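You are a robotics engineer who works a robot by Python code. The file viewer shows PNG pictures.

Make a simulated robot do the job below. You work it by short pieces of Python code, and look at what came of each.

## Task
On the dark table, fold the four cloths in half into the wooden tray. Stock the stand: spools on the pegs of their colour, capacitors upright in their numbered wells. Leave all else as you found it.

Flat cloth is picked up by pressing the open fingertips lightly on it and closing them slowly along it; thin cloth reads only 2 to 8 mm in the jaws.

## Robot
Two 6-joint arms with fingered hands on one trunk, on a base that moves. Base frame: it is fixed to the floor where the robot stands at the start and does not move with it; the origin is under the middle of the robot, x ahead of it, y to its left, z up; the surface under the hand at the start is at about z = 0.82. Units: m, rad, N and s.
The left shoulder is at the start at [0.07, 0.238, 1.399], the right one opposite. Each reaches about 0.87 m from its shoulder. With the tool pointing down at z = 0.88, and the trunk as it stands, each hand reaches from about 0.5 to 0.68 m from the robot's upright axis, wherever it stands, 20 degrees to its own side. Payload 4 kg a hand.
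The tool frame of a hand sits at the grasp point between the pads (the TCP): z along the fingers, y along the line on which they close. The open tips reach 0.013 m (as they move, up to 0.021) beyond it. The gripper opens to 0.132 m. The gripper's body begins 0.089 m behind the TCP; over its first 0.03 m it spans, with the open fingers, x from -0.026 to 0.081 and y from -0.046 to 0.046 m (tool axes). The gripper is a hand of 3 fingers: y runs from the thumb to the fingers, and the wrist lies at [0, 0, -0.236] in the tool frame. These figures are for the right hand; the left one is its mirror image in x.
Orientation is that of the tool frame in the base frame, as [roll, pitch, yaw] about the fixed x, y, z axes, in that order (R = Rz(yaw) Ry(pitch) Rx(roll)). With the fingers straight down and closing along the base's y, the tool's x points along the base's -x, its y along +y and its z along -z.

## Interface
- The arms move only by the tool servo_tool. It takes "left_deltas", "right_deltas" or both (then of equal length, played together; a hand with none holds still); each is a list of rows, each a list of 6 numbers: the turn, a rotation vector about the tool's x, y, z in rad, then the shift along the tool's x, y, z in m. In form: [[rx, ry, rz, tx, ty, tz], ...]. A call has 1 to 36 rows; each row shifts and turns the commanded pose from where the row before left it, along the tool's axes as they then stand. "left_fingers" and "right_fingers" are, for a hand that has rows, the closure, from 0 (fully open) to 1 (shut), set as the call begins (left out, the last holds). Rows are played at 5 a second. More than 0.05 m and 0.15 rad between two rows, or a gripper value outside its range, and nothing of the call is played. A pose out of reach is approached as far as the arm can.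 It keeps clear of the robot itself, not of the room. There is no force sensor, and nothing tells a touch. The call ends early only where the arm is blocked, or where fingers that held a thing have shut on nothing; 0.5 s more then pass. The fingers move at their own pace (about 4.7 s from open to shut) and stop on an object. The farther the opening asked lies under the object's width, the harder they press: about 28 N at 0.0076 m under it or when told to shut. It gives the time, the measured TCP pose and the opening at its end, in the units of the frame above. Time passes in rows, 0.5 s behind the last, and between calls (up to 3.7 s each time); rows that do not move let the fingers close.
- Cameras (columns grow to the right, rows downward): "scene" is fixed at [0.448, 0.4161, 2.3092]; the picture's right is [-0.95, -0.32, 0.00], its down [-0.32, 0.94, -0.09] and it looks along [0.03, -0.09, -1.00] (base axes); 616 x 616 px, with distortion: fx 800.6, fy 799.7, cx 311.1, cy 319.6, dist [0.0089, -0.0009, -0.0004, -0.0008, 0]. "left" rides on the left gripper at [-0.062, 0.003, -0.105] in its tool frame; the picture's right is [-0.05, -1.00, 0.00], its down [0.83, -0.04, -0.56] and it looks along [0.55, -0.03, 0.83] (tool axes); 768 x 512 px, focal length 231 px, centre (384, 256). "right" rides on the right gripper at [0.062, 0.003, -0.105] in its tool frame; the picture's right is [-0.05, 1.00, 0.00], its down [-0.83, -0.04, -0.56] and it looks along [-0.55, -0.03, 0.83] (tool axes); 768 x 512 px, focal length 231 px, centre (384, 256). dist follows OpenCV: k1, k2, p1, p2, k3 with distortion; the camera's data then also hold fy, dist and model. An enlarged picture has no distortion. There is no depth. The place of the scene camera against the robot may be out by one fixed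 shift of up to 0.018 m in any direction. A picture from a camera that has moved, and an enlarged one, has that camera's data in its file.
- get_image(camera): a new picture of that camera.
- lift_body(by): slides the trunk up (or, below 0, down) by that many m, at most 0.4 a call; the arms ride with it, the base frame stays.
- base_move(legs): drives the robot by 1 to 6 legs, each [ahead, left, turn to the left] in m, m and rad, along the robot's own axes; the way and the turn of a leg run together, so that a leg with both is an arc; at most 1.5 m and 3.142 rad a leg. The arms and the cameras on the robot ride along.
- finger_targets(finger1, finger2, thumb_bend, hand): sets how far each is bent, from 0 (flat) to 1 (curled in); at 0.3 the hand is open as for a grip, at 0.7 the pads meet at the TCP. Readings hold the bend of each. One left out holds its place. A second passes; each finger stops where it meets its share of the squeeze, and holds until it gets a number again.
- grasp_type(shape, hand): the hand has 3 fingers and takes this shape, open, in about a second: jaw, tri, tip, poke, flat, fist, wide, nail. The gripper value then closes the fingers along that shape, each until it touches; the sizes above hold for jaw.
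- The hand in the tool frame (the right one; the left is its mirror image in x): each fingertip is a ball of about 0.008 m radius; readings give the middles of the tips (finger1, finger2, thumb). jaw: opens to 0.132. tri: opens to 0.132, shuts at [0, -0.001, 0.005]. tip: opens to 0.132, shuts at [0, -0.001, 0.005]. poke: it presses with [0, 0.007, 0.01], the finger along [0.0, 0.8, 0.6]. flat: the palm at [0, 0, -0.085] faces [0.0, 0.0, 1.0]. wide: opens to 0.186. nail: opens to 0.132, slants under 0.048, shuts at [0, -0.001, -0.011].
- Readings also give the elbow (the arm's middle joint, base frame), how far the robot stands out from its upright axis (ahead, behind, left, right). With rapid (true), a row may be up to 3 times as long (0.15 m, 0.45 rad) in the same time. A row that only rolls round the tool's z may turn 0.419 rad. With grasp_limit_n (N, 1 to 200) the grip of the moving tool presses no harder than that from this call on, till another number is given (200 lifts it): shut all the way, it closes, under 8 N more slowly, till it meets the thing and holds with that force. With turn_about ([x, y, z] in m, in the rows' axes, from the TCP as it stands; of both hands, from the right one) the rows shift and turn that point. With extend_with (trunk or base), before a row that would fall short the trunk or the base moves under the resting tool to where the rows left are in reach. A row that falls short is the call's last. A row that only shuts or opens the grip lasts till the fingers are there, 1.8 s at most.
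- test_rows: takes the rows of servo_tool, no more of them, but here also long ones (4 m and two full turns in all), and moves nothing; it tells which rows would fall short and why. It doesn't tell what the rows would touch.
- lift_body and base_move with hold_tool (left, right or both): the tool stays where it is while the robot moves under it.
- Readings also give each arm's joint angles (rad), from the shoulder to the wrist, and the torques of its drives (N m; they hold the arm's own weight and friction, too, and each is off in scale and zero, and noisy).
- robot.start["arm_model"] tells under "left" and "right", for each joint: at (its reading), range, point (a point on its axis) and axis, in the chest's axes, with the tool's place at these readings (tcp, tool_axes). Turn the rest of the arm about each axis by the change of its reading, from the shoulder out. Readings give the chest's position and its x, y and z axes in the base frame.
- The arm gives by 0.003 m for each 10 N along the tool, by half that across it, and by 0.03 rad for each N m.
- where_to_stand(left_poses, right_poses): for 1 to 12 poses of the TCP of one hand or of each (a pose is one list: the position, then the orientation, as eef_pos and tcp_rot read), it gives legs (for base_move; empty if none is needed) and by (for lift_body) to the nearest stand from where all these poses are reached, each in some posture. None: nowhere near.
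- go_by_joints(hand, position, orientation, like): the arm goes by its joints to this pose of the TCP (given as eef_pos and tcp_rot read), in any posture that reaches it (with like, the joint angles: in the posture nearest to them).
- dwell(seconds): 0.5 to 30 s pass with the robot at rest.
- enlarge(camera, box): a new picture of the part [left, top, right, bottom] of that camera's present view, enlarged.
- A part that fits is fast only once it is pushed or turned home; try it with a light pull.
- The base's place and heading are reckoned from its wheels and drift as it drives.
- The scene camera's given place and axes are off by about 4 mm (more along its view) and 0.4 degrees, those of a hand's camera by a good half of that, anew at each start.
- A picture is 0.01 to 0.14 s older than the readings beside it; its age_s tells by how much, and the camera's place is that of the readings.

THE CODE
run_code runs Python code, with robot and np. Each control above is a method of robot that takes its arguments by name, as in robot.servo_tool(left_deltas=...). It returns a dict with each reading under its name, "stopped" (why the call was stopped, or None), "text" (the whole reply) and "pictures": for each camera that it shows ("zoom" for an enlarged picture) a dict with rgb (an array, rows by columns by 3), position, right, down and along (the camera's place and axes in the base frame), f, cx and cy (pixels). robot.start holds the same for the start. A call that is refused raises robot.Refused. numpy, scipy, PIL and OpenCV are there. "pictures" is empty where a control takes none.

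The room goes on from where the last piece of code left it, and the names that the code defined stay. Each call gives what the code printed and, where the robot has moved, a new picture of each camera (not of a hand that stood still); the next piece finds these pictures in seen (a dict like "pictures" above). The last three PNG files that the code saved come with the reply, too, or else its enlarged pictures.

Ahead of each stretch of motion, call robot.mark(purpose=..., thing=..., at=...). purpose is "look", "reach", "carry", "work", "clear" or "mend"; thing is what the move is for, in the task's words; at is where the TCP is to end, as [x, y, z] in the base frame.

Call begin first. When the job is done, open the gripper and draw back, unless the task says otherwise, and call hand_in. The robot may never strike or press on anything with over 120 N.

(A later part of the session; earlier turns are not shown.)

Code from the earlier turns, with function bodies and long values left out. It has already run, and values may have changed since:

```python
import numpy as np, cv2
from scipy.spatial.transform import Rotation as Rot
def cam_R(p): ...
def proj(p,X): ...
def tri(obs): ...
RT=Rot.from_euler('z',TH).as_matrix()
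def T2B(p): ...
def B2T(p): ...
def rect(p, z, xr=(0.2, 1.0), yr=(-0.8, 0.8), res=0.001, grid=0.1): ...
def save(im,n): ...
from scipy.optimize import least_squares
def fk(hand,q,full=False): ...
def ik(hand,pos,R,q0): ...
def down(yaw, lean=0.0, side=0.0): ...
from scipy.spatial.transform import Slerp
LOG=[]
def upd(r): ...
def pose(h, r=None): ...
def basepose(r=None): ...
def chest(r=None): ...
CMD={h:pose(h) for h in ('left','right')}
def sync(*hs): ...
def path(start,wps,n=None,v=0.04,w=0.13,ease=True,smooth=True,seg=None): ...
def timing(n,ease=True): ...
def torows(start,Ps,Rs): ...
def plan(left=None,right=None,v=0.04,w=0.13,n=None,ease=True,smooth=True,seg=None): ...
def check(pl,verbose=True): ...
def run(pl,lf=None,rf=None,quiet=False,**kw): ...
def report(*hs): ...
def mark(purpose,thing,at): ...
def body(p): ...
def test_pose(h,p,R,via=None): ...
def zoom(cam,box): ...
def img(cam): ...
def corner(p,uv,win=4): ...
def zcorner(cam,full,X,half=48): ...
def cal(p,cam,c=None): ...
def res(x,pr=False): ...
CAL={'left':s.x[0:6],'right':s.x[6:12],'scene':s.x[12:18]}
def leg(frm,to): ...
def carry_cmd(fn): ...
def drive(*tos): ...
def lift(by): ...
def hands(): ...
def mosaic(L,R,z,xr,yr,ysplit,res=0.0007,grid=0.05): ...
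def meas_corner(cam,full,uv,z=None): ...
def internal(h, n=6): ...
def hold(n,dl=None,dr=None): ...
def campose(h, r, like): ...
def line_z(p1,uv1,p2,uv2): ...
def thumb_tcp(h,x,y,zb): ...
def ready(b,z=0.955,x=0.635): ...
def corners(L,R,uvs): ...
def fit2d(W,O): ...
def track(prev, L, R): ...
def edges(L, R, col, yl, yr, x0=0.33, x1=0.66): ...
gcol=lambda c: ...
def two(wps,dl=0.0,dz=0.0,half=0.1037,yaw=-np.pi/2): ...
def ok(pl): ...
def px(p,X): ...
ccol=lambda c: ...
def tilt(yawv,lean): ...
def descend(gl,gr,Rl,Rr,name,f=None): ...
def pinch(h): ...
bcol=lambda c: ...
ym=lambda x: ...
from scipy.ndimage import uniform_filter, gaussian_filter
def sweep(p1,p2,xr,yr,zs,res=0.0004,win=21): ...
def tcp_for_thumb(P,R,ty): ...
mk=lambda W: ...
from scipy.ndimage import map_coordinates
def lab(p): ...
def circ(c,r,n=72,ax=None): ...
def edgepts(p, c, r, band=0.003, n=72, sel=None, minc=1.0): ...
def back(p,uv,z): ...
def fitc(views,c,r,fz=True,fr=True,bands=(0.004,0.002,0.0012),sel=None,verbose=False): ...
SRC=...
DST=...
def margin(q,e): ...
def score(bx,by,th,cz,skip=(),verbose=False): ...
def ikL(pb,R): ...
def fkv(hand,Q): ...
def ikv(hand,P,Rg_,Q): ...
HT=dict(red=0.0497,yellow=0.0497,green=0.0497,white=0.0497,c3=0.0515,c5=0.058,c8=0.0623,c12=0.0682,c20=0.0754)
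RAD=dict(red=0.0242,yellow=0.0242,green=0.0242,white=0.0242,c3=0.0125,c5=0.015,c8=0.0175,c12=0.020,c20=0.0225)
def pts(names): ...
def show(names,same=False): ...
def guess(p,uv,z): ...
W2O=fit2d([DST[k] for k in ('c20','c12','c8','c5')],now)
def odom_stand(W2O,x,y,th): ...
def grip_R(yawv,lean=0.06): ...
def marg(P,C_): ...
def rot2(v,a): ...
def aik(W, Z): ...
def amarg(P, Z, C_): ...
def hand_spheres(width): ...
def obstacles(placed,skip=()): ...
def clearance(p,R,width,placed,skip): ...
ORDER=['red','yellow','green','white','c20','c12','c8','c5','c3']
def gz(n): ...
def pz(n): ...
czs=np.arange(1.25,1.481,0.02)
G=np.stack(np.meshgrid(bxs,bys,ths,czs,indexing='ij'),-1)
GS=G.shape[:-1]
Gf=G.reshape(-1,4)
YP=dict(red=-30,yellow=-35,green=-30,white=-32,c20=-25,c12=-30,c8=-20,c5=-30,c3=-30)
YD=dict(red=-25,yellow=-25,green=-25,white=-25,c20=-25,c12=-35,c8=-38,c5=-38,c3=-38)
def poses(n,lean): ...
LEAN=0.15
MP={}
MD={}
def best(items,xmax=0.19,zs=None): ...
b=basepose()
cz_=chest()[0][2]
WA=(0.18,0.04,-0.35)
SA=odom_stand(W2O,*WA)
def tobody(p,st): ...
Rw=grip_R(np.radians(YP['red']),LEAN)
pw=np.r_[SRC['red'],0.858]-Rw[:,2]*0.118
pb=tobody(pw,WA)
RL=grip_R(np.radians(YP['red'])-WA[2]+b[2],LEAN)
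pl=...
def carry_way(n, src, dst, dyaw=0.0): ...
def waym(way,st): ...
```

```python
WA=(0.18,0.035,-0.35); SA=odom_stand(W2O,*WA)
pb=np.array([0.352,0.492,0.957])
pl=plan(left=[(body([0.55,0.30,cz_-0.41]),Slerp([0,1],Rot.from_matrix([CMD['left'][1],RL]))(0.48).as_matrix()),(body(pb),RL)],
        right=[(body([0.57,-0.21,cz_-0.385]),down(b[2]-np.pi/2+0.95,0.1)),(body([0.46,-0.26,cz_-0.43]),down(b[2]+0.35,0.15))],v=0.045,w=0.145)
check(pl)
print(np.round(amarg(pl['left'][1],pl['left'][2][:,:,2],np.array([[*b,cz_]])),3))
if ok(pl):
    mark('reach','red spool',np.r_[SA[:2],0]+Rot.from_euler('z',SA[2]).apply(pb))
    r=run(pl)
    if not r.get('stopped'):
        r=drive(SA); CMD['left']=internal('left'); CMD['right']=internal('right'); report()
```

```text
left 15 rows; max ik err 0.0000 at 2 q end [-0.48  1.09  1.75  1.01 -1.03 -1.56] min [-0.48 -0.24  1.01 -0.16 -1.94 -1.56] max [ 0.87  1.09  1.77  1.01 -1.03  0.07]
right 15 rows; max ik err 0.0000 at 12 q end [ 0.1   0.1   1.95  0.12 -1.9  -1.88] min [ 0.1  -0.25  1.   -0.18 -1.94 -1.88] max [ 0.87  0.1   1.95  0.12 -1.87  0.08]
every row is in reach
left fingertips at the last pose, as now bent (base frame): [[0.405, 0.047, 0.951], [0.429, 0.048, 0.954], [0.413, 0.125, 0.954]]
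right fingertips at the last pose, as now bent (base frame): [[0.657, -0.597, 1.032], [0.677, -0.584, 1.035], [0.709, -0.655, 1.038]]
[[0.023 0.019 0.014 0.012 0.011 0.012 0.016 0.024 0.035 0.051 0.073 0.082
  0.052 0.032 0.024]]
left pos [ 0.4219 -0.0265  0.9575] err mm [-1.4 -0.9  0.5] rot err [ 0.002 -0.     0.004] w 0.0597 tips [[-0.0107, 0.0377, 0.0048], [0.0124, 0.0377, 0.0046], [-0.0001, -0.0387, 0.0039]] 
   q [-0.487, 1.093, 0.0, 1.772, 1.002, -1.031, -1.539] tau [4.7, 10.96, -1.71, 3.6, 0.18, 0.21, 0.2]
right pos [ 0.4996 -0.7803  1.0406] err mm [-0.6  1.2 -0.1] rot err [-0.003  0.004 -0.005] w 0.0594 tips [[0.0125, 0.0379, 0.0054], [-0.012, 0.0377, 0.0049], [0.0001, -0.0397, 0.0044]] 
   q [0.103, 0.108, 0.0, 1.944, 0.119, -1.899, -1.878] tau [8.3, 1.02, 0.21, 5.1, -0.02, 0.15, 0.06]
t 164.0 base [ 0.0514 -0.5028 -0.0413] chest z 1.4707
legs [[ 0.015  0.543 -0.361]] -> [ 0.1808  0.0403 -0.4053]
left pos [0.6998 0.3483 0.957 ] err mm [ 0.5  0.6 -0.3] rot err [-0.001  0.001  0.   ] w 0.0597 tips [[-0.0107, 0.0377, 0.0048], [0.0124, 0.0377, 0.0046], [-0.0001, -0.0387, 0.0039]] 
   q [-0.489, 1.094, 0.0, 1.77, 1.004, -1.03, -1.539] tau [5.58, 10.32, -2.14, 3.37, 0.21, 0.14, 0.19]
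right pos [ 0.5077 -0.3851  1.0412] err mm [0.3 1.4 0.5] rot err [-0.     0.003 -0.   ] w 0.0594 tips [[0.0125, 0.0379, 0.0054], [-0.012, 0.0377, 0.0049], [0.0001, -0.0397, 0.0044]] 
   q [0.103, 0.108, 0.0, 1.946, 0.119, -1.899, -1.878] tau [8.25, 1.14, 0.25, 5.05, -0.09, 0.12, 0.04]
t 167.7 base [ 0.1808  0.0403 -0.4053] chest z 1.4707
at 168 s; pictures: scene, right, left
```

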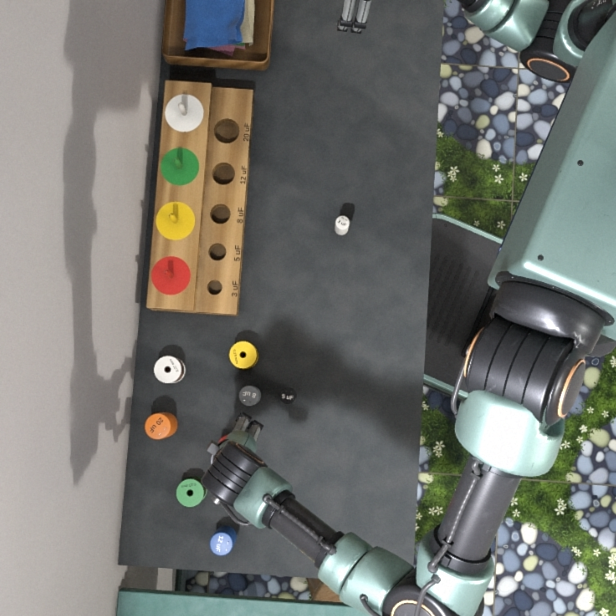

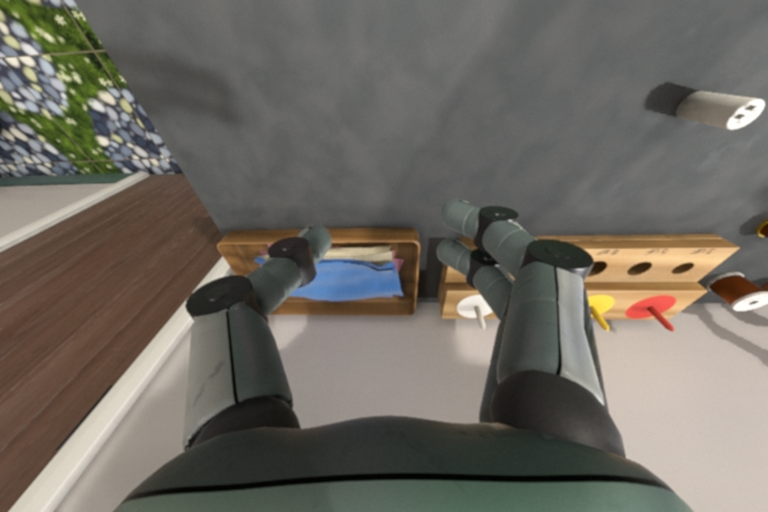

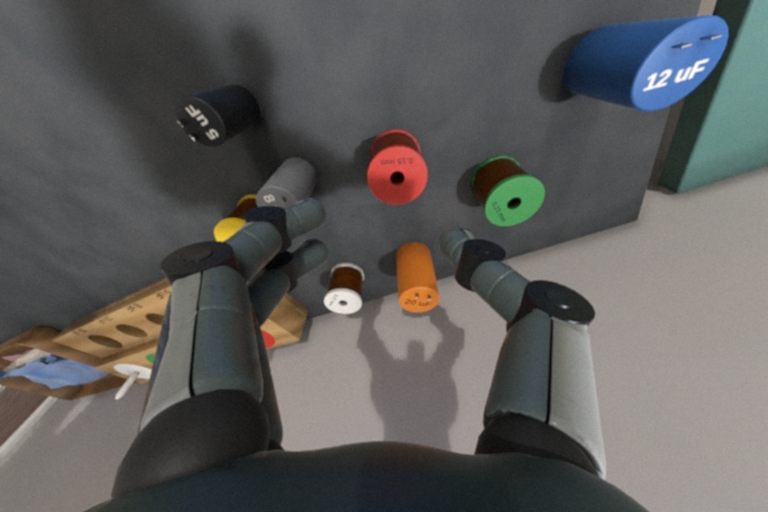

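```python
L,R=hands()
def zoomat(cam,base,X,half):
    # enlarged, calibrated picture round table point X
    u,v=px(base,X); h=half; box=[np.clip(u-h*1.5,0,768-3*h),np.clip(v-h,0,512-2*h)]; box+= [box[0]+3*h,box[1]+2*h]
    return cal(zoom(cam,np.round(box)),cam)
def draw(p,circles,col=(0,255,0),im=None):
    im=p['rgb'].copy() if im is None else im
    for c in circles:
        uv=proj(p,circ(c[:3],c[3],48)@RT.T)-.5
        for u,v in uv: cv2.circle(im,(int(round(u*16)),int(round(v*16))),18,col,-1,cv2.LINE_AA,4)
    return im
UV=dict(red=(397,178),green=(514,203),white=(343,301),c20=(419,299),c12=(680,63),c5=(200,121))
OD={};tiles=[]
for n,uv in UV.items():
    z=0.82+HT[n]; g=guess(L,uv,z); Z=zoomat('left',L,g,64 if n=='c12' else 44)
    x,res,k=fitc([Z],g,RAD[n]); x2,res2,k2=fitc([Z],x[:3],RAD[n],fz=False,bands=(0.0012,))
    print(n,x.round(4),round(res*1000,2),k,'free z',x2.round(4)); OD[n]=x[:3]
    tiles.append(cv2.resize(draw(Z,[x,np.r_[x[:2],0.82,x[3]]]),(512,341)))
g=guess(R,(745,113),0.82+HT['c3']); Z=zoomat('right',R,g,44); x,res,k=fitc([Z],g,RAD['c3']); print('c3',x.round(4),res,k); OD['c3']=x[:3]
save(np.vstack([np.hstack(tiles[:3]),np.hstack(tiles[3:])]),'t.png')
W2Oa=fit2d([SRC[n] for n in UV],[OD[n] for n in UV]); print(W2Oa([*SRC['c3'],0]))
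```

```text
red [0.7079 0.3557 0.8697 0.0242] 0.12 54 free z [0.708  0.3556 0.8696 0.0242]
green [0.7781 0.4337 0.8697 0.0242] 0.19 68 free z [0.7794 0.434  0.8683 0.0242]
white [0.8192 0.2199 0.8697 0.0242] 0.23 30 free z [0.8235 0.216  0.8649 0.0242]
c20 [0.8326 0.3167 0.8954 0.0225] 0.17 59 free z [0.8337 0.3163 0.8946 0.0225]
c12 [0.7201 0.5182 0.8882 0.02  ] 0.09 66 free z [0.7205 0.5187 0.8876 0.02  ]
c5 [0.6071 0.2614 0.878  0.015 ] 0.14 51 free z [0.6068 0.2598 0.876  0.015 ]
c3 [ 0.5146 -0.0467  0.8715  0.0125] 0.00013281203706510137 61
odom turn -0.0581 shift at the place [ 0.0217 -0.0376] resid mm [[-0.5, 0.4], [-0.3, 0.4], [2.5, -2.8], [-0.2, 0.2], [-0.6, 0.3], [-0.8, 1.4]]
[ 0.51   -0.0505  0.    ]
at 168 s; pictures: t.png
```

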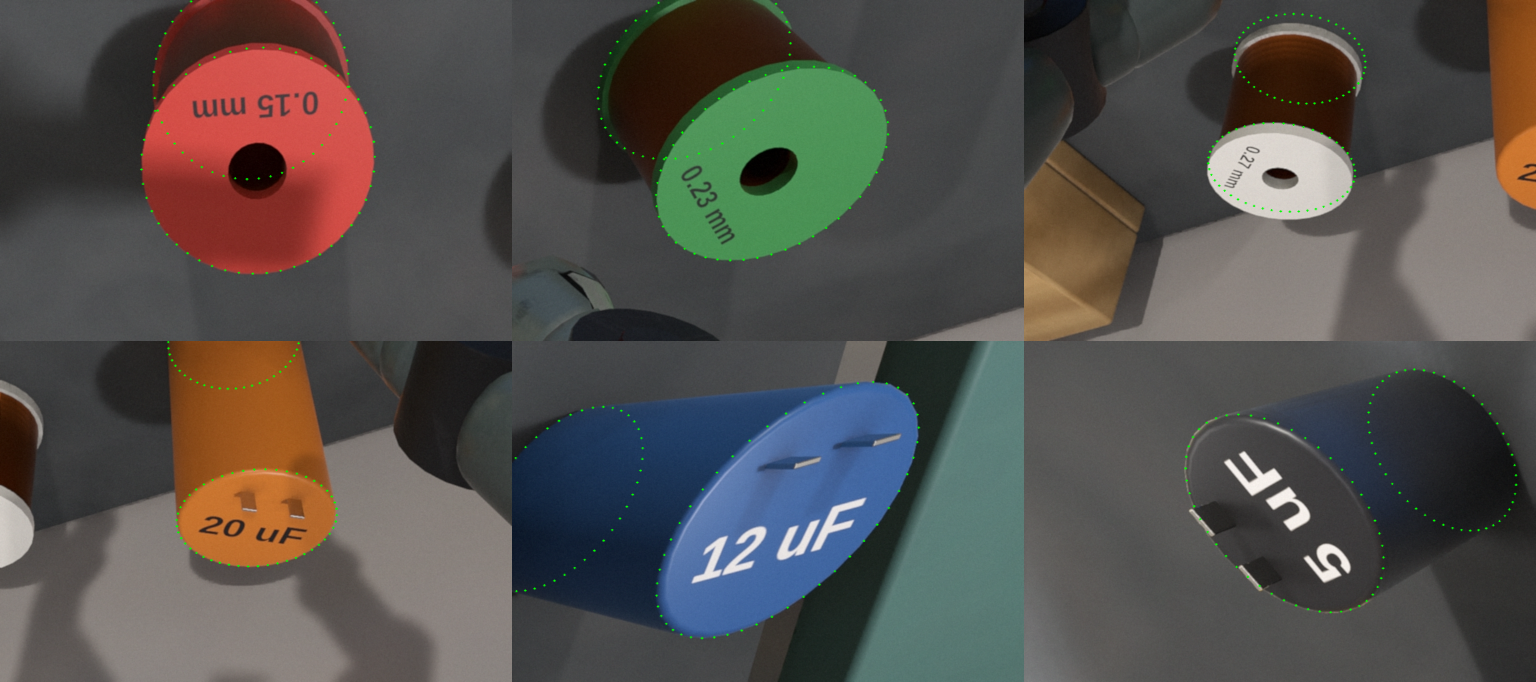

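```python
nn=['red','green','c20','c12','c5']
W2O=fit2d([SRC[n] for n in nn],[OD[n] for n in nn])
def turn(): e=W2O([1,0,0])-W2O([0,0,0]); return np.arctan2(e[1],e[0])
def wo(xy,z=0): return W2O([xy[0],xy[1],z])
def gr(n): return 0.021 if n[0]!='c' else RAD[n]
def grasp_pose(n,xy,yaw=None,z=None):
    R=grip_R((np.radians(YP[n]) if yaw is None else yaw)+turn(),LEAN); a=gr(n)+0.008
    off=R@np.array([0.0006,-0.0005+(a-np.sqrt(a*a-0.0116**2))/2,0.0046])
    return np.array([xy[0]-off[0],xy[1]-off[1],gz(n) if z is None else z]),R
def closeto(c,n=1,**kw): return run(hold(n,dl=[0,0,0]),lf=c,**kw)
p,Rg=grasp_pose('red',OD['red']); print(p)
pl=plan(left=[(p+[-0.001,-0.001,0.05],Rg),(p,Rg)],v=0.025); check(pl)
if ok(pl):
    mark('reach','red spool',p); r=run(pl)
    L=cal(img('left'),'left'); Z=zoomat('left',L,OD['red'],110)
    x,res,k=fitc([Z],OD['red'],RAD['red']); print(x,res,k); save(draw(Z,[x,np.r_[x[:2],0.82,x[3]]]),'t.png')
```

```text
odom turn -0.0561 shift at the place [ 0.0237 -0.0373] resid mm [[0.0, -0.2], [0.0, -0.0], [0.4, -0.1], [-0.4, -0.2], [-0.1, 0.5]]
[0.7073 0.357  0.858 ]
left 6 rows; max ik err 0.0000 at 5 q end [-0.25  0.72  1.39  0.81 -1.04 -1.89] min [-0.45  0.72  1.39  0.81 -1.08 -1.89] max [-0.25  1.04  1.73  0.98 -1.04 -1.59]
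every row is in reach
left fingertips at the last pose, as now bent (base frame): [[0.567, 0.497, 0.852], [0.59, 0.49, 0.855], [0.602, 0.567, 0.854]]
left pos [0.7081 0.3574 0.8583] err mm [0.8 0.4 0.3] rot err [ 0.001 -0.001  0.001] w 0.06 tips [[-0.0107, 0.0377, 0.0048], [0.0124, 0.0377, 0.0046], [-0.0001, -0.0387, 0.0039]] 
   q [-0.258, 0.726, 0.0, 1.398, 0.815, -1.04, -1.89] tau [5.5, 9.94, -1.9, 4.3, 0.14, 0.15, 0.12]
t 170.0 base [ 0.1808  0.0403 -0.4053] chest z 1.4707
[0.7077 0.3574 0.8697 0.0242] 0.00042364971762538783 17
at 170 s; pictures: scene, left, t.png
```

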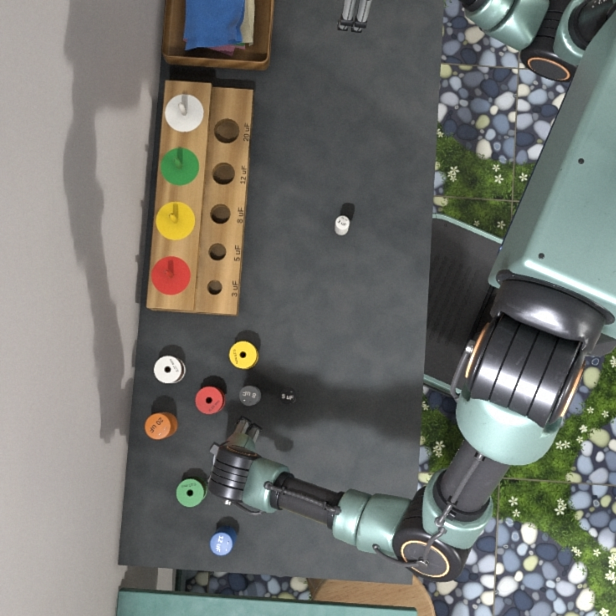

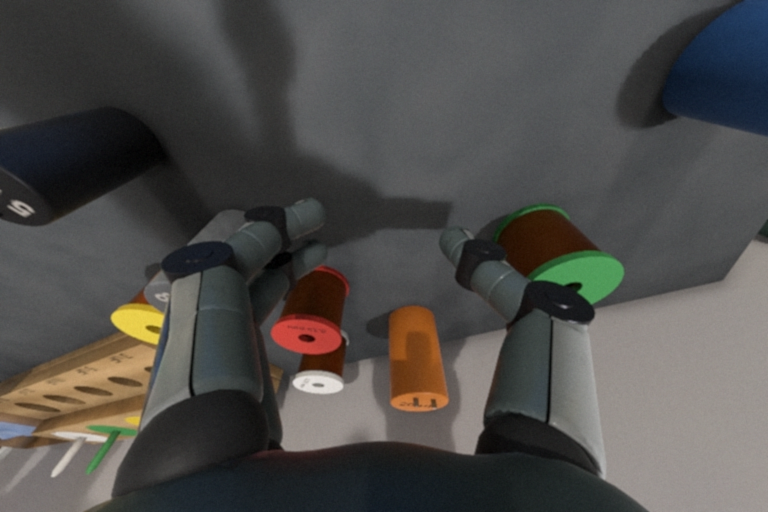

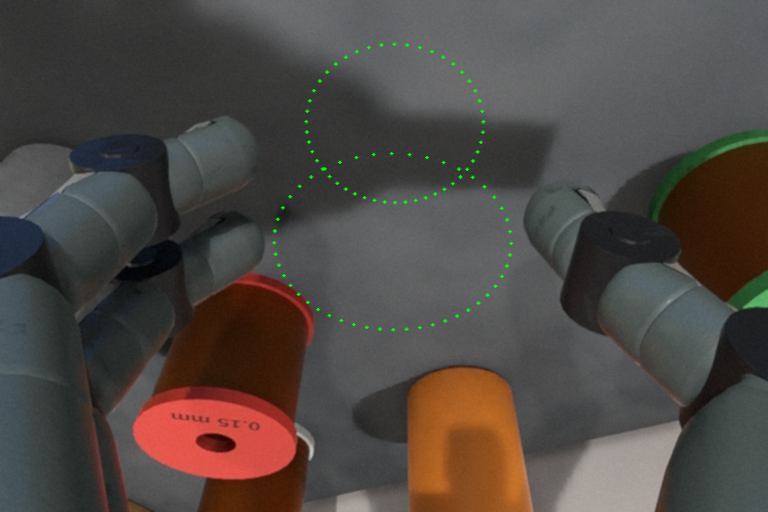

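```python
print(LOG[-1]['text'][:1500])
S=img('scene'); Zs=zoom('scene',(130,320,310,570)); save(Zs['rgb'],'zs.png')
print('scene' in CAL, CAL.keys())
L,R=hands()
g=guess(L,(307,338),0.8697); print(g); Z=zoomat('left',L,g+[0,0,-0.012],60)
x,res,k=fitc([Z],g,RAD['red'],bands=(0.003,0.0015,0.001)); xb,rb,kb=fitc([Z],g,0.00575,bands=(0.002,0.001)); print('red',x.round(4),res,k,'bore',xb.round(4),rb,kb)
save(draw(Z,[x,xb,np.r_[x[:2],0.82,x[3]]]),'t.png')
for n in SRC:
    uv=px(S,[*SRC[n],0.82+HT[n]]); print(n,uv.round(1))
print(guess(S,(209.5,400.5),0.8697))
```

```text
t: 170.0
left_eef_pos: [0.5896, 0.5305, 0.8583]
left_tcp_rot: [-3.14, -0.15, -0.314]
left_gripper_width: 0.06
left_shape: jaw
left_bend: [0.52, 0.52, 0.52]
left_fingertips: [[-0.0107, 0.0377, 0.0048], [0.0124, 0.0377, 0.0046], [-0.0001, -0.0387, 0.0039]]
left_joint angles: [-0.258, 0.726, 0.0, 1.398, 0.815, -1.04, -1.89]
left_joint torques: [5.5, 9.94, -1.9, 4.3, 0.14, 0.15, 0.12]
left_elbow: [0.27, 0.525, 1.232]
right_eef_pos: [0.5906, -0.2399, 1.0409]
right_tcp_rot: [-3.094, 0.138, -2.929]
right_gripper_width: 0.0594
right_shape: jaw
right_bend: [0.52, 0.52, 0.52]
right_fingertips: [[0.0125, 0.0379, 0.0054], [-0.012, 0.0377, 0.0049], [0.0001, -0.0397, 0.0044]]
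right_joint angles: [0.103, 0.108, 0.0, 1.946, 0.119, -1.899, -1.878]
right_joint torques: [7.96, 1.55, 0.25, 5.31, -0.02, 0.12, 0.06]
right_elbow: [0.262, -0.205, 1.157]
left joints allow a turn about the tool's z of: [1.047, -4.887]
trunk travel left (down, up): [-0.917, 0.023]
robot x, y, heading: [0.1639, 0.0863, -0.14]
stands out: [0.49, 0.26, 0.58, 0.33]
chest position: [0.1714, 0.0848, 1.4707]
chest axes: [[0.9901, -0.1407, -0.0015], [0.1407, 0.9901, -0.0008], [0.0016, 0.0006, 1.0]]
True dict_keys(['left', 'right', 'scene'])
[0.7481 0.2713 0.8697]
red [0.7486 0.2707 0.8697 0.0242] 3.967799040146408e-05 69 bore [0.7487 0.2709 0.8697 0.0058] 0.00015746739662291995 49
red [226.1 447. ]
yellow [238.4 353.8]
green [185.8 491.4]
white [163.5 368.7]
c3 [337.3 222.3]
c5 [283.2 394.5]
c8 [244.4 394.6]
c12 [216.8 542.2]
c20 [153.5 425.3]
[0.722  0.3103 0.8697]
at 170 s; pictures: zs.png, t.png
```

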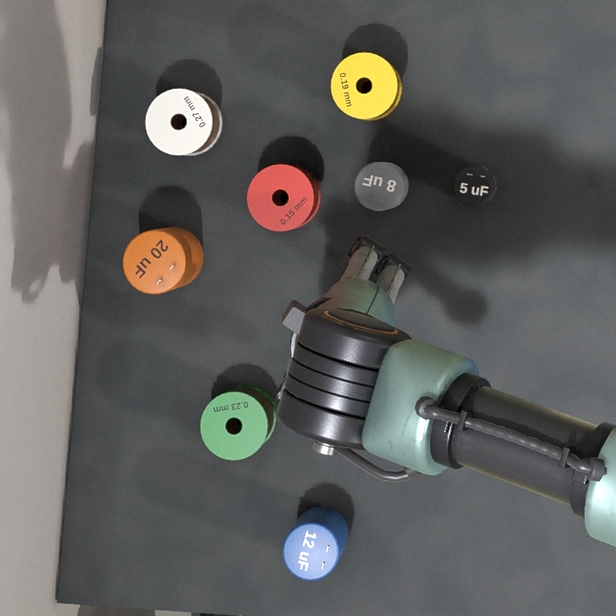

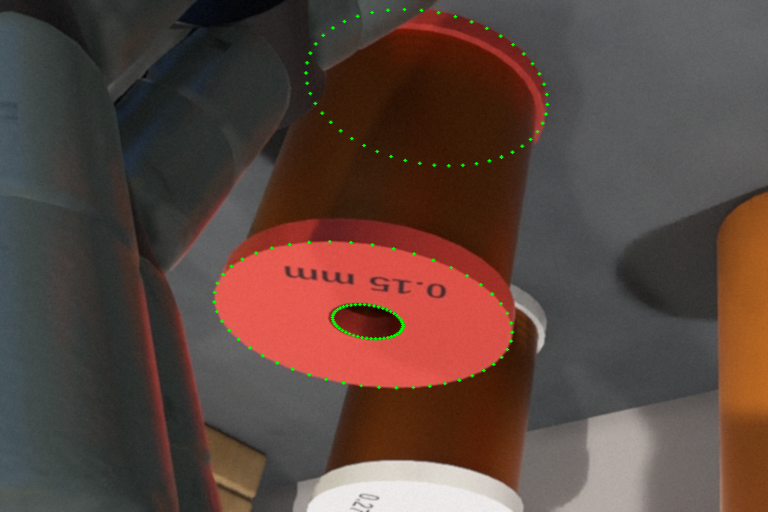

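```python
def ow(p):
    Rz=Rot.from_euler('z',-turn()).as_matrix(); return Rz@(np.array([p[0],p[1],p[2] if len(p)>2 else 0.])-W2O([0,0,0]))
OD['red']=x[:3].copy(); SRC['red']=tuple(ow(OD['red'])[:2]); print(SRC['red'])
print([(y,*clearance(np.r_[SRC['red'],0.858],grip_R(np.radians(y),LEAN),0.06,[],['red'])) for y in (-60,-50,-40,-30,-20,-10,0,10,20,30)])
def path_clear(pl,width,placed,skip):
    Rz=Rot.from_euler('z',-turn()).as_matrix()
    return [clearance(ow(p),Rz@R,width,placed,skip) for p,R in zip(pl['left'][1],pl['left'][2])]
YP['red']=-10
p,Rg=grasp_pose('red',OD['red']); p0,R0=CMD['left']; sl=Slerp([0,1],Rot.from_matrix([R0,Rg]))
way=[(p0+[0,0,0.03],R0),(p0*0.8+p*0.2+[0,0,0.058],sl(0.25).as_matrix()),(p0*0.25+p*0.75+[0,0,0.06],sl(0.85).as_matrix()),(p+[0,0,0.04],Rg),(p,Rg)]
pl=plan(left=way,v=0.02); check(pl); print(path_clear(pl,0.06,[],[]))
```

```text
(np.float64(0.7308113166585866), np.float64(0.30923278150709244))
[(-60, -11, 'c8'), (-50, -7, 'c8'), (-40, 2, 'c8'), (-30, 12, 'c8'), (-20, 14, 'yellow'), (-10, 14, 'yellow'), (0, 18, 'yellow'), (10, 25, 'white'), (20, 17, 'white'), (30, 11, 'white')]
left 11 rows; max ik err 0.0000 at 6 q end [-0.04  0.49  1.36  0.49 -1.2  -1.49] min [-0.32  0.49  1.36  0.49 -1.3  -1.88] max [-0.04  0.84  1.6   0.87 -1.05 -1.42]
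every row is in reach
left fingertips at the last pose, as now bent (base frame): [[0.641, 0.42, 0.852], [0.665, 0.42, 0.855], [0.65, 0.497, 0.855]]
[(18, 'c8'), (23, 'c8'), (29, 'c8'), (30, 'c8'), (21, 'c8'), (19, 'c8'), (25, 'c8'), (21, 'red'), (9, 'red'), (7, 'red'), (7, 'red')]
at 170 s; pictures: scene
```

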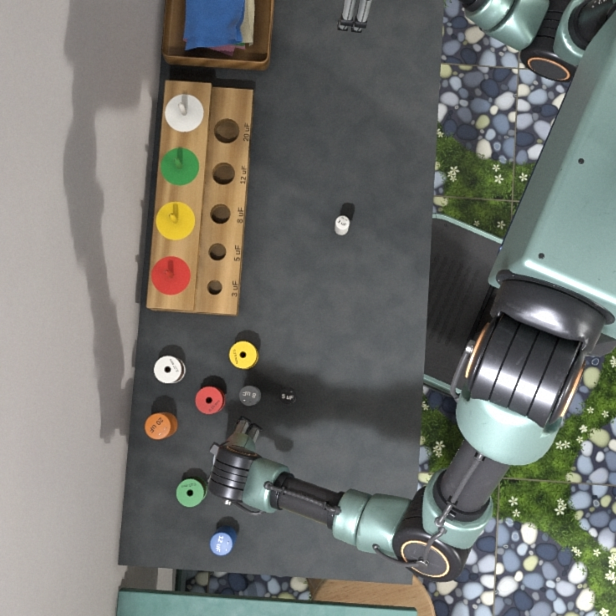

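```python
YP['red']=-18
p,Rg=grasp_pose('red',OD['red']); sl=Slerp([0,1],Rot.from_matrix([R0,Rg]))
way=[(p0+[0,0,0.03],R0),(p0*0.8+p*0.2+[0,0,0.058],sl(0.25).as_matrix()),(p0*0.25+p*0.75+[0,0,0.06],sl(0.85).as_matrix()),(p+[0,0,0.04],Rg),(p,Rg)]
pl=plan(left=way,v=0.02); cl=path_clear(pl,0.06,[],[]); print(cl)
if ok(pl) and min(c[0] for c in cl)>4:
    mark('mend','red spool',p); r=run(pl)
    L=cal(img('left'),'left'); Z=zoomat('left',L,OD['red']+[0,0,-0.02],90)
    x,res,k=fitc([Z],OD['red'],RAD['red'],bands=(0.002,0.001)); print(x,res,k); save(draw(Z,[x,np.r_[x[:2],0.82,x[3]]]),'t.png')
```

```text
[(18, 'c8'), (23, 'c8'), (29, 'c8'), (31, 'c8'), (21, 'c8'), (18, 'c8'), (22, 'c8'), (21, 'red'), (9, 'red'), (7, 'red'), (7, 'red')]
left pos [0.7488 0.2715 0.8584] err mm [ 1.1 -0.4  0.4] rot err [-0.  0. -0.] w 0.06 tips [[-0.0107, 0.0377, 0.0048], [0.0124, 0.0377, 0.0046], [-0.0001, -0.0387, 0.0039]] 
   q [-0.04, 0.499, 0.0, 1.361, 0.524, -1.194, -1.641] tau [7.55, 7.84, -1.83, 6.05, 0.06, 0.23, 0.22]
t 172.5 base [ 0.1808  0.0403 -0.4053] chest z 1.4707
[0.7483 0.2711 0.8697 0.0242] 7.095619204775319e-05 64
at 172 s; pictures: scene, left, t.png
```

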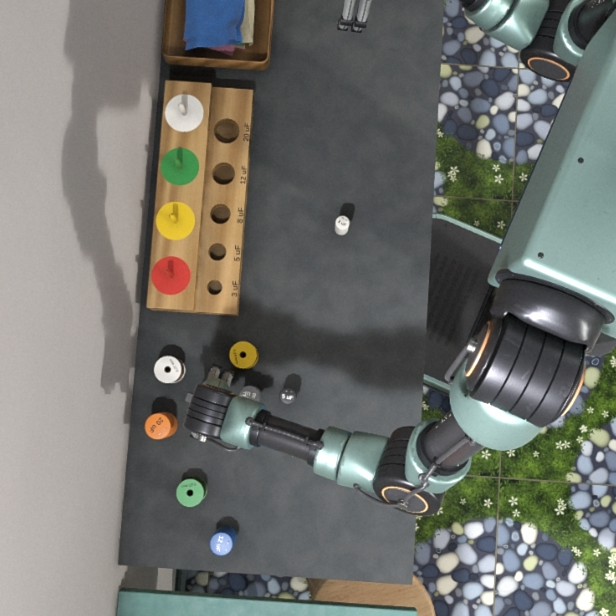

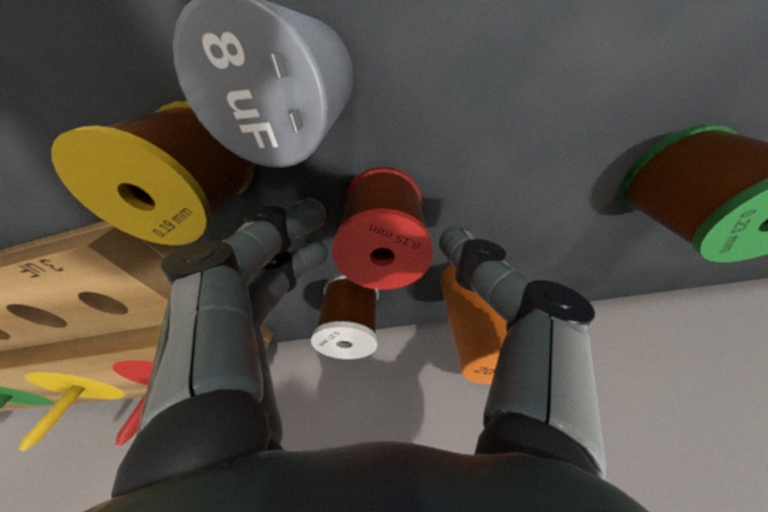

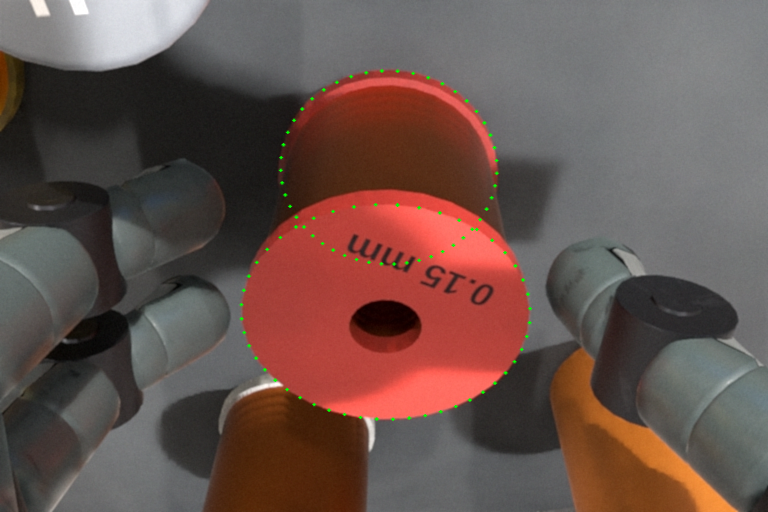

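```python
def fitcyl(views,n,c0,ax0=(0,0,1),bands=(0.002,0.001,0.0007),fix_tilt=False,fix_z=False,verbose=True):
    # upright-ish cylinder in the hand: top rim (+bore) and near bottom arc. c0 = top centre. returns top centre, axis
    r=RAD[n]; h=HT[n]; x=np.r_[c0,ax0[0]/ax0[2],ax0[1]/ax0[2]].astype(float)
    free=[0,1]+([] if fix_z else [2])+([] if fix_tilt else [3,4])
    def circles(x):
        ax=np.r_[x[3:],1]; ax/=np.linalg.norm(ax); C=[(x[:3],r,'top'),(x[:3]-ax*h,r,'bot')]
        if n[0]!='c': C.append((x[:3],0.00575,'top'))
        return ax,C
    def frame(ax):
        u=np.cross([0,1,0],ax); u/=np.linalg.norm(u); return u,np.cross(ax,u)
    LB=[lab(p) for p in views]
    for band in bands:
        ax,C=circles(x); u,v=frame(ax); E=[]
        for p,Lb in zip(views,LB):
            o=B2T(p['position'])
            for ci,(c,rr,kind) in enumerate(C):
                pts_=[]; t=np.linspace(-band,band,41)
                for a in np.arange(72)*2*np.pi/72:
                    e=np.cos(a)*u+np.sin(a)*v
                    if kind=='bot' and e@(o-c-e*rr)<0.012: continue
                    uv=proj(p,(c+np.outer(rr+t,e))@RT.T)
                    if uv.min()<2 or uv[:,0].max()>Lb.shape[1]-2 or uv[:,1].max()>Lb.shape[0]-2: continue
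                    val=np.stack([map_coordinates(Lb[:,:,k],[uv[:,1]-.5,uv[:,0]-.5],order=1) for k in range(3)],1)
                    g=gaussian_filter(np.linalg.norm(np.gradient(val,axis=0),axis=1),1.0); k=g.argmax()
                    if k<2 or k>38 or g[max(0,k-3):k+4].sum()<1.0: continue
                    d=(g[k-1]-g[k+1])/(2*(g[k-1]-2*g[k]+g[k+1])+1e-12); pts_.append(uv[k]+d*(uv[k+1]-uv[k-1])/2)
                if pts_:
                    uv=np.array(pts_); D=np.c_[(uv[:,0]-p['cx'])/p['f'],(uv[:,1]-p['cy'])/p.get('fy',p['f']),np.ones(len(uv))]@cam_R(p).T@RT
                    E.append((ci,o,D))
        def f(y):
            w=x.copy(); w[free]=y; ax,C=circles(w); out=[]
            for ci,o,D in E:
                c,rr,_=C[ci]; P=o+D*(((c-o)@ax)/(D@ax))[:,None]; out.append(np.linalg.norm(P-c,axis=1)-rr)
            return np.concatenate(out)
        s=least_squares(f,x[free],loss='cauchy',f_scale=max(band/8,0.00012),x_scale=np.array([1e-3,1e-3,1e-3,.02,.02])[free]); x[free]=s.x
    res=f(x[free]); ax,C=circles(x)
    if verbose: print(n,'top',x[:3].round(4),'tilt',x[3:].round(3),'bottom',C[1][0].round(4),'res %.2f mm'%(np.median(np.abs(res))*1000),[(ci,len(D)) for ci,o,D in E],'inl',int((np.abs(res)<0.0003).sum()))
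    return x[:3],ax
def drawcyl(p,n,top,ax,im=None,col=(0,255,0)):
    im=p['rgb'].copy() if im is None else im
    for c,r in ((top,RAD[n]),(top-ax*HT[n],RAD[n]))+(((top,0.00575),) if n[0]!='c' else ()):
        for u,v in proj(p,circ(c,r,48 if r>0.01 else 16,ax)@RT.T)-.5: cv2.circle(im,(int(round(u*16)),int(round(v*16))),16,col,-1,cv2.LINE_AA,4)
    return im
HELD={}
def measure_held(n,top0=None,ax0=None,half=80,**kw):
    p,Rt=pose('left')
    if top0 is None: top0=p+Rt@HELD[n][0]; ax0=Rt@HELD[n][1]
    L=cal(img('left'),'left'); Z=zoomat('left',L,top0-np.array(ax0)*HT[n]*0.5,half)
    top,ax=fitcyl([Z],n,top0,ax0,**kw); HELD[n]=(Rt.T@(top-p),Rt.T@ax); print('   in tool',HELD[n][0].round(4),HELD[n][1].round(3))
    return Z,top,ax
Z,top,ax=measure_held('red',OD['red'],(0,0,1))
mark('reach','red spool',CMD['left'][0])
r=closeto(1.0,grasp_limit_n=12)
Z,top,ax=measure_held('red',OD['red'],(0,0,1)); save(drawcyl(Z,'red',top,ax),'t.png')
```

```text
red top [0.7483 0.2711 0.8697] tilt [0.004 0.003] bottom [0.7481 0.271  0.82  ] res 0.16 mm [(0, 69), (1, 24), (2, 72)] inl 118
   in tool [ 0.0014  0.0005 -0.0112] [ 0.152 -0.004 -0.988]
left pos [0.7487 0.2722 0.8586] err mm [1.  0.4 0.6] rot err [-0.001 -0.002 -0.   ] w 0.0399 tips [[-0.012, 0.0295, 0.0044], [0.0121, 0.027, 0.0053], [0.0, -0.0289, 0.0043]] 
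   q [-0.042, 0.501, 0.0, 1.363, 0.525, -1.194, -1.639] tau [7.9, 7.36, -1.85, 5.95, 0.34, 0.22, 0.19]
t 174.1 base [ 0.1808  0.0403 -0.4053] chest z 1.4707
red top [0.7481 0.2715 0.8697] tilt [0.004 0.002] bottom [0.7479 0.2714 0.82  ] res 0.15 mm [(0, 69), (1, 24), (2, 72)] inl 126
   in tool [ 0.0014  0.0009 -0.011 ] [ 0.154 -0.003 -0.988]
at 174 s; pictures: scene, left, t.png
```

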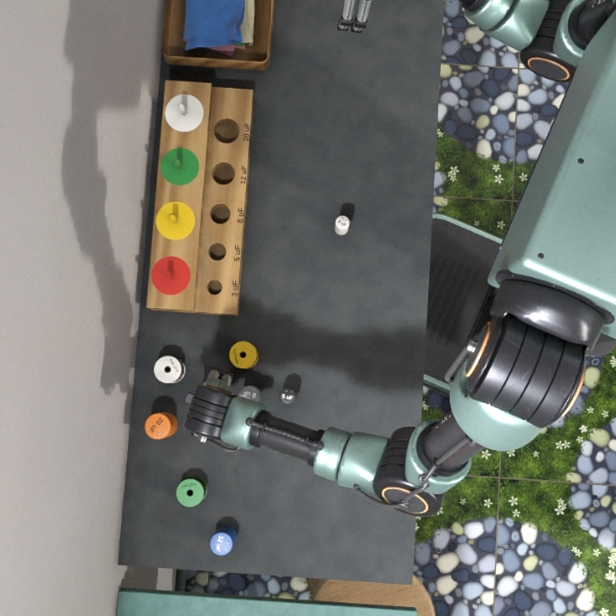

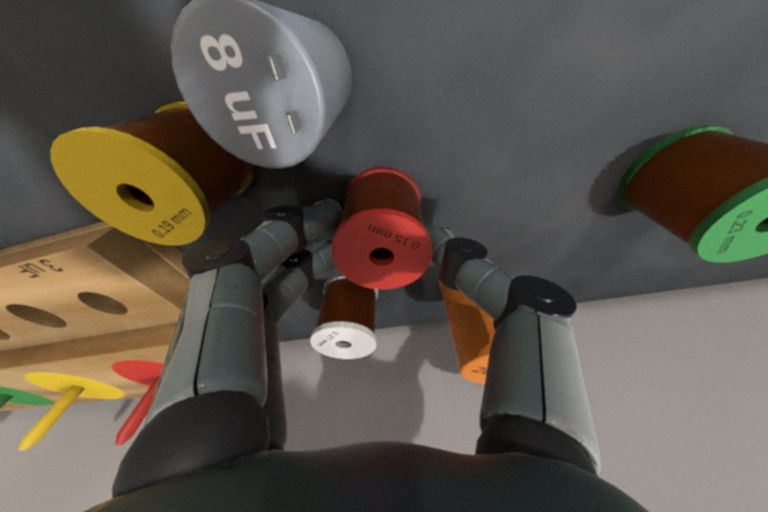

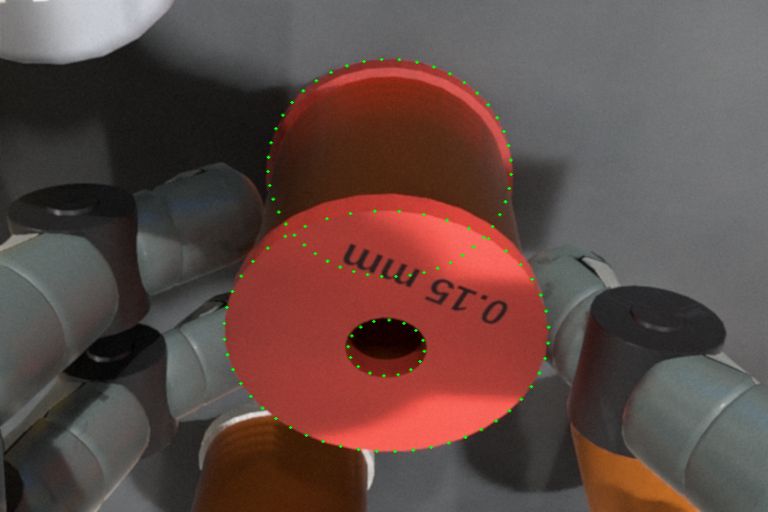

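```python
def place_pose(n,xy,zbot,yaw=None,upright=True):
    R=grip_R((np.radians(YD[n]) if yaw is None else yaw)+turn(),LEAN); t,a=HELD[n]
    if upright:
        w=R@a; v=np.cross(w,[0,0,1]); R=Rot.from_rotvec(v).as_matrix()@R
    return np.r_[xy[0],xy[1],zbot]-R@(t-a*HT[n]),R
def obj_clear(pl,n,placed):
    t,a=HELD[n]; out=[]
    for p,R in zip(pl['left'][1],pl['left'][2]):
        c=ow(p+R@(t-a*HT[n])); best=(1,'')
        for m,x,y,rad,top in obstacles(placed,[n]):
            dh=np.hypot(c[0]-x,c[1]-y)-rad-RAD[n]; dz=c[2]-top; d=np.hypot(dh,dz) if dh>0 and dz>0 else max(dh,dz); best=min(best,(d,m))
        for m,lo,hi in (('front',(0.69,-0.27),(0.775,0.152,0.861)),('back',(0.772,-0.27),(0.86,0.152,0.877))):
            dh=np.linalg.norm(np.maximum(np.maximum(np.array(lo)-c[:2],c[:2]-np.array(hi[:2])),0))-RAD[n]; dz=c[2]-hi[2]; d=np.hypot(dh,dz) if dh>0 and dz>0 else max(dh,dz); best=min(best,(d,m))
        out.append((round(best[0]*1000),best[1]))
    return out
def carry_plan(n,pe,Re,top=None,v=0.04):
    p0,R0=CMD['left']; sl=Slerp([0,1],Rot.from_matrix([R0,Re])); d=(pe-p0)*[1,1,0]; D=np.linalg.norm(d); u=d/D
    top=max(pe[2]+0.008,p0[2]+0.088) if top is None else top
    way=[(p0+[0,0,0.035],R0),(p0+u*0.018+[0,0,0.075],sl(0.018/D).as_matrix()),(np.r_[(p0+u*0.08)[:2],top],sl(0.08/D).as_matrix()),(np.r_[(pe-u*0.045)[:2],top],sl(1-0.045/D).as_matrix()),(pe,Re)]
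    return plan(left=way,v=v)
# pegs seen from here and from the right hand
L,R=hands(); PEG={}
for n in ('red','yellow','green','white'):
    g=wo(DST[n],0.8765); Z=zoomat('right',R,g,44); x,res,k=fitc([Z],g,0.035,bands=(0.008,0.004,0.002)); print(n,g.round(4),'right cam',x.round(4),res,k); PEG[n]=g
pe,Re=place_pose('red',PEG['red'],0.938); pl=carry_plan('red',pe,Re); check(pl); print(obj_clear(pl,'red',[])); print(path_clear(pl,0.04,[],['red']))
```

```text
red [0.8189 0.0482 0.8765] right cam [0.8198 0.0471 0.8765 0.035 ] 7.814236277729064e-05 68
yellow [ 0.8128 -0.0516  0.8765] right cam [ 0.8137 -0.0524  0.8765  0.035 ] 7.536323906071063e-05 36
green [ 0.807  -0.1519  0.8765] right cam [ 0.8124 -0.1466  0.8765  0.035 ] 0.0007688963183437938 9
white [ 0.8008 -0.2518  0.8765] right cam [ 0.8017 -0.2518  0.8765  0.035 ] 0.00012900501272116588 46
left 10 rows; max ik err 0.0000 at 9 q end [ 0.41  0.06  1.32  0.07 -1.57 -1.67] min [-0.07  0.06  1.32  0.07 -1.64 -1.67] max [ 0.41  0.58  1.68  0.57 -1.23 -1.51]
every row is in reach
left fingertips at the last pose, as now bent (base frame): [[0.761, 0.236, 0.97], [0.785, 0.233, 0.974], [0.786, 0.29, 0.973]]
[(30, 'c8'), (30, 'c8'), (37, 'c8'), (60, 'white'), (77, 'white'), (74, 'back'), (69, 'back'), (69, 'back'), (65, 'back'), (61, 'back')]
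[(22, 'c8'), (28, 'c8'), (53, 'c8'), (79, 'c20'), (87, 'wall'), (74, 'wall'), (60, 'wall'), (46, 'wall'), (36, 'wall'), (30, 'wall')]
at 174 s; pictures: scene, 655_zoom.png, 656_zoom.png, 657_zoom.png
```

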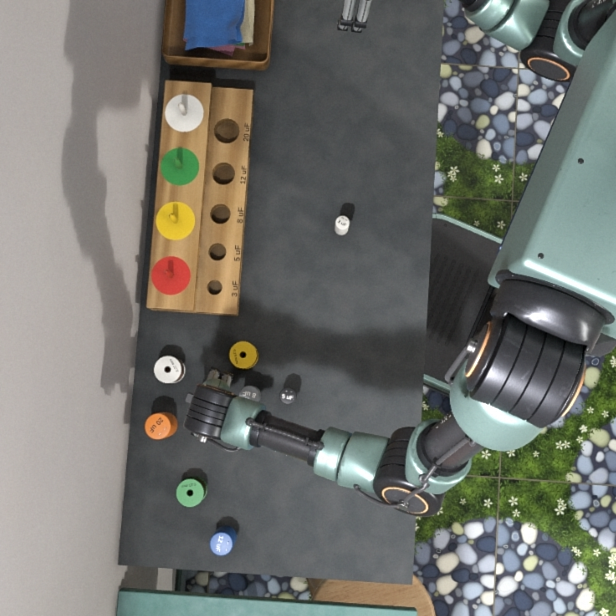

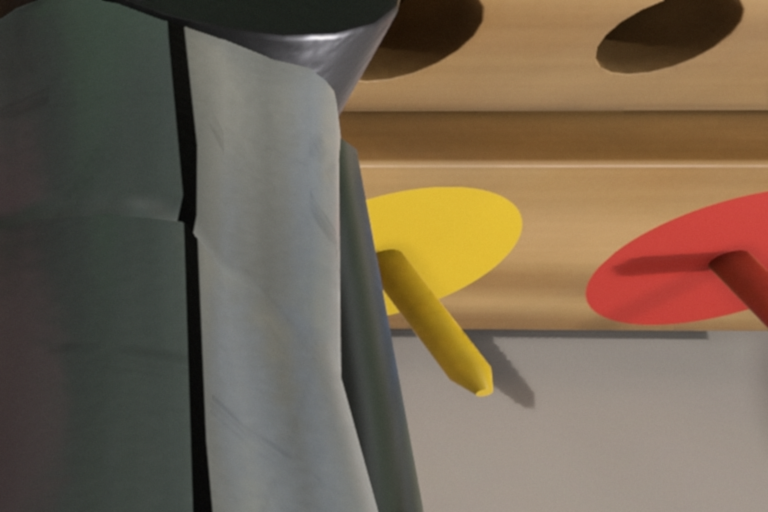

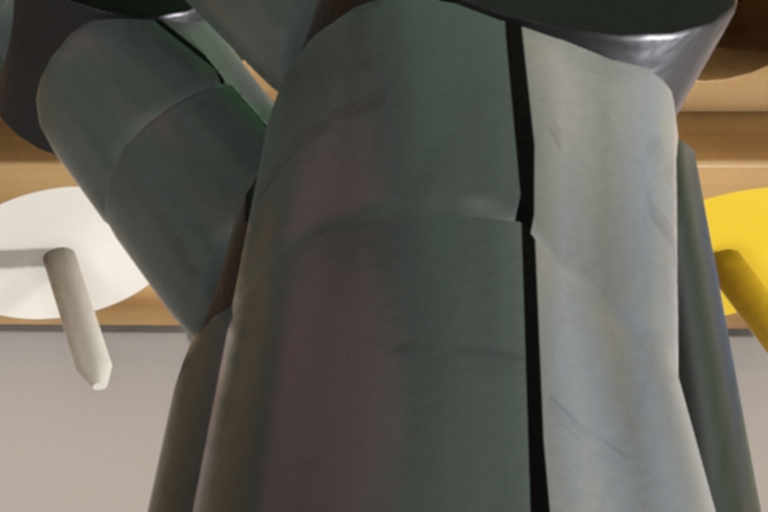

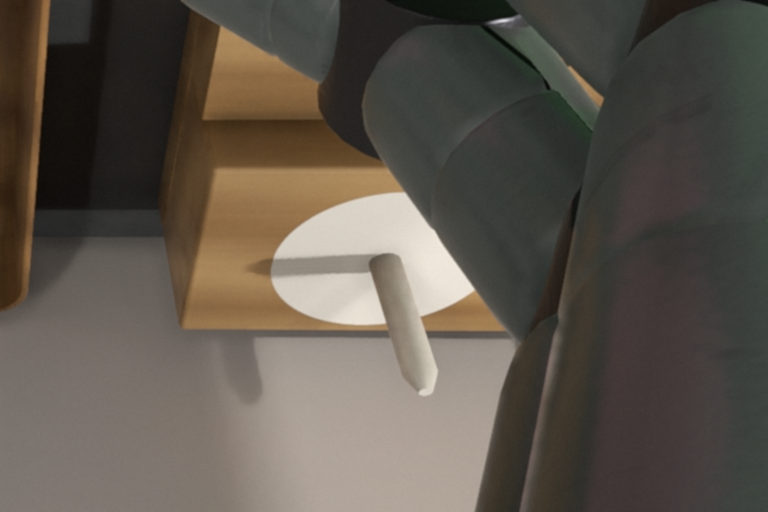

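```python
PEG['red']=np.array([0.8191,0.0478,0.8765])
pe,Re=place_pose('red',PEG['red'],0.937); pl=carry_plan('red',pe,Re,v=0.035)
def look_peg(n,save_as='t.png'):
    Zh,top,ax=measure_held(n); bot=top-ax*HT[n]
    L,R=hands(); g=PEG[n]; Z=zoomat('left',L,g+[-0.012,0,0],64); o=B2T(L['position']); a0=np.arctan2(o[1]-g[1],o[0]-g[0])
    sel=lambda a:np.cos(a-a0)>-0.1
    x,res,k=fitc([Z],g,0.035,bands=(0.004,0.002,0.001),sel=sel); x2,_,_=fitc([Z],x[:3],0.035,fz=False,bands=(0.001,),sel=sel)
    print('disc',x.round(4),'res %.2f'%(res*1000),k,'free z',x2.round(4)); print('spool bottom - peg (mm)',((bot-x[:3])*1000).round(1))
    Zr=zoomat('right',R,g+[0,0,0.055],44)
    a=drawcyl(Z,n,top,ax,im=draw(Z,[x],col=(0,255,255))); b_=drawcyl(Zr,n,top,ax,im=draw(Zr,[x,np.r_[x[:2],0.925,0.002]],col=(0,255,255)))
    save(np.hstack([a,b_]),save_as); return x[:3],bot
if ok(pl):
    mark('carry','red spool',pe+[0,0,-0.06]); r=run(pl); pg,bot=look_peg('red')
```

```text
left pos [0.82   0.0476 0.9767] err mm [ 0.2 -0.9  1.1] rot err [ 0.003 -0.002 -0.001] w 0.0399 tips [[-0.012, 0.0295, 0.0044], [0.0121, 0.027, 0.0053], [0.0, -0.0289, 0.0043]] 
   q [0.405, 0.058, 0.0, 1.333, 0.063, -1.581, -1.67] tau [15.72, 1.54, -1.65, 7.55, 0.24, 0.33, 0.15]
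t 176.9 base [ 0.1808  0.0403 -0.4053] chest z 1.4707
red top [0.8193 0.047  0.9873] tilt [-0.002  0.001] bottom [0.8194 0.047  0.9376] res 0.10 mm [(0, 70), (1, 19), (2, 72)] inl 118
   in tool [ 0.0013  0.0007 -0.0105] [ 0.152 -0.006 -0.988]
disc [0.8192 0.0488 0.8765 0.035 ] res 0.02 39 free z [0.8192 0.0488 0.8767 0.035 ]
spool bottom - peg (mm) [ 0.2 -1.8 61.1]
at 177 s; pictures: scene, left, t.png
```

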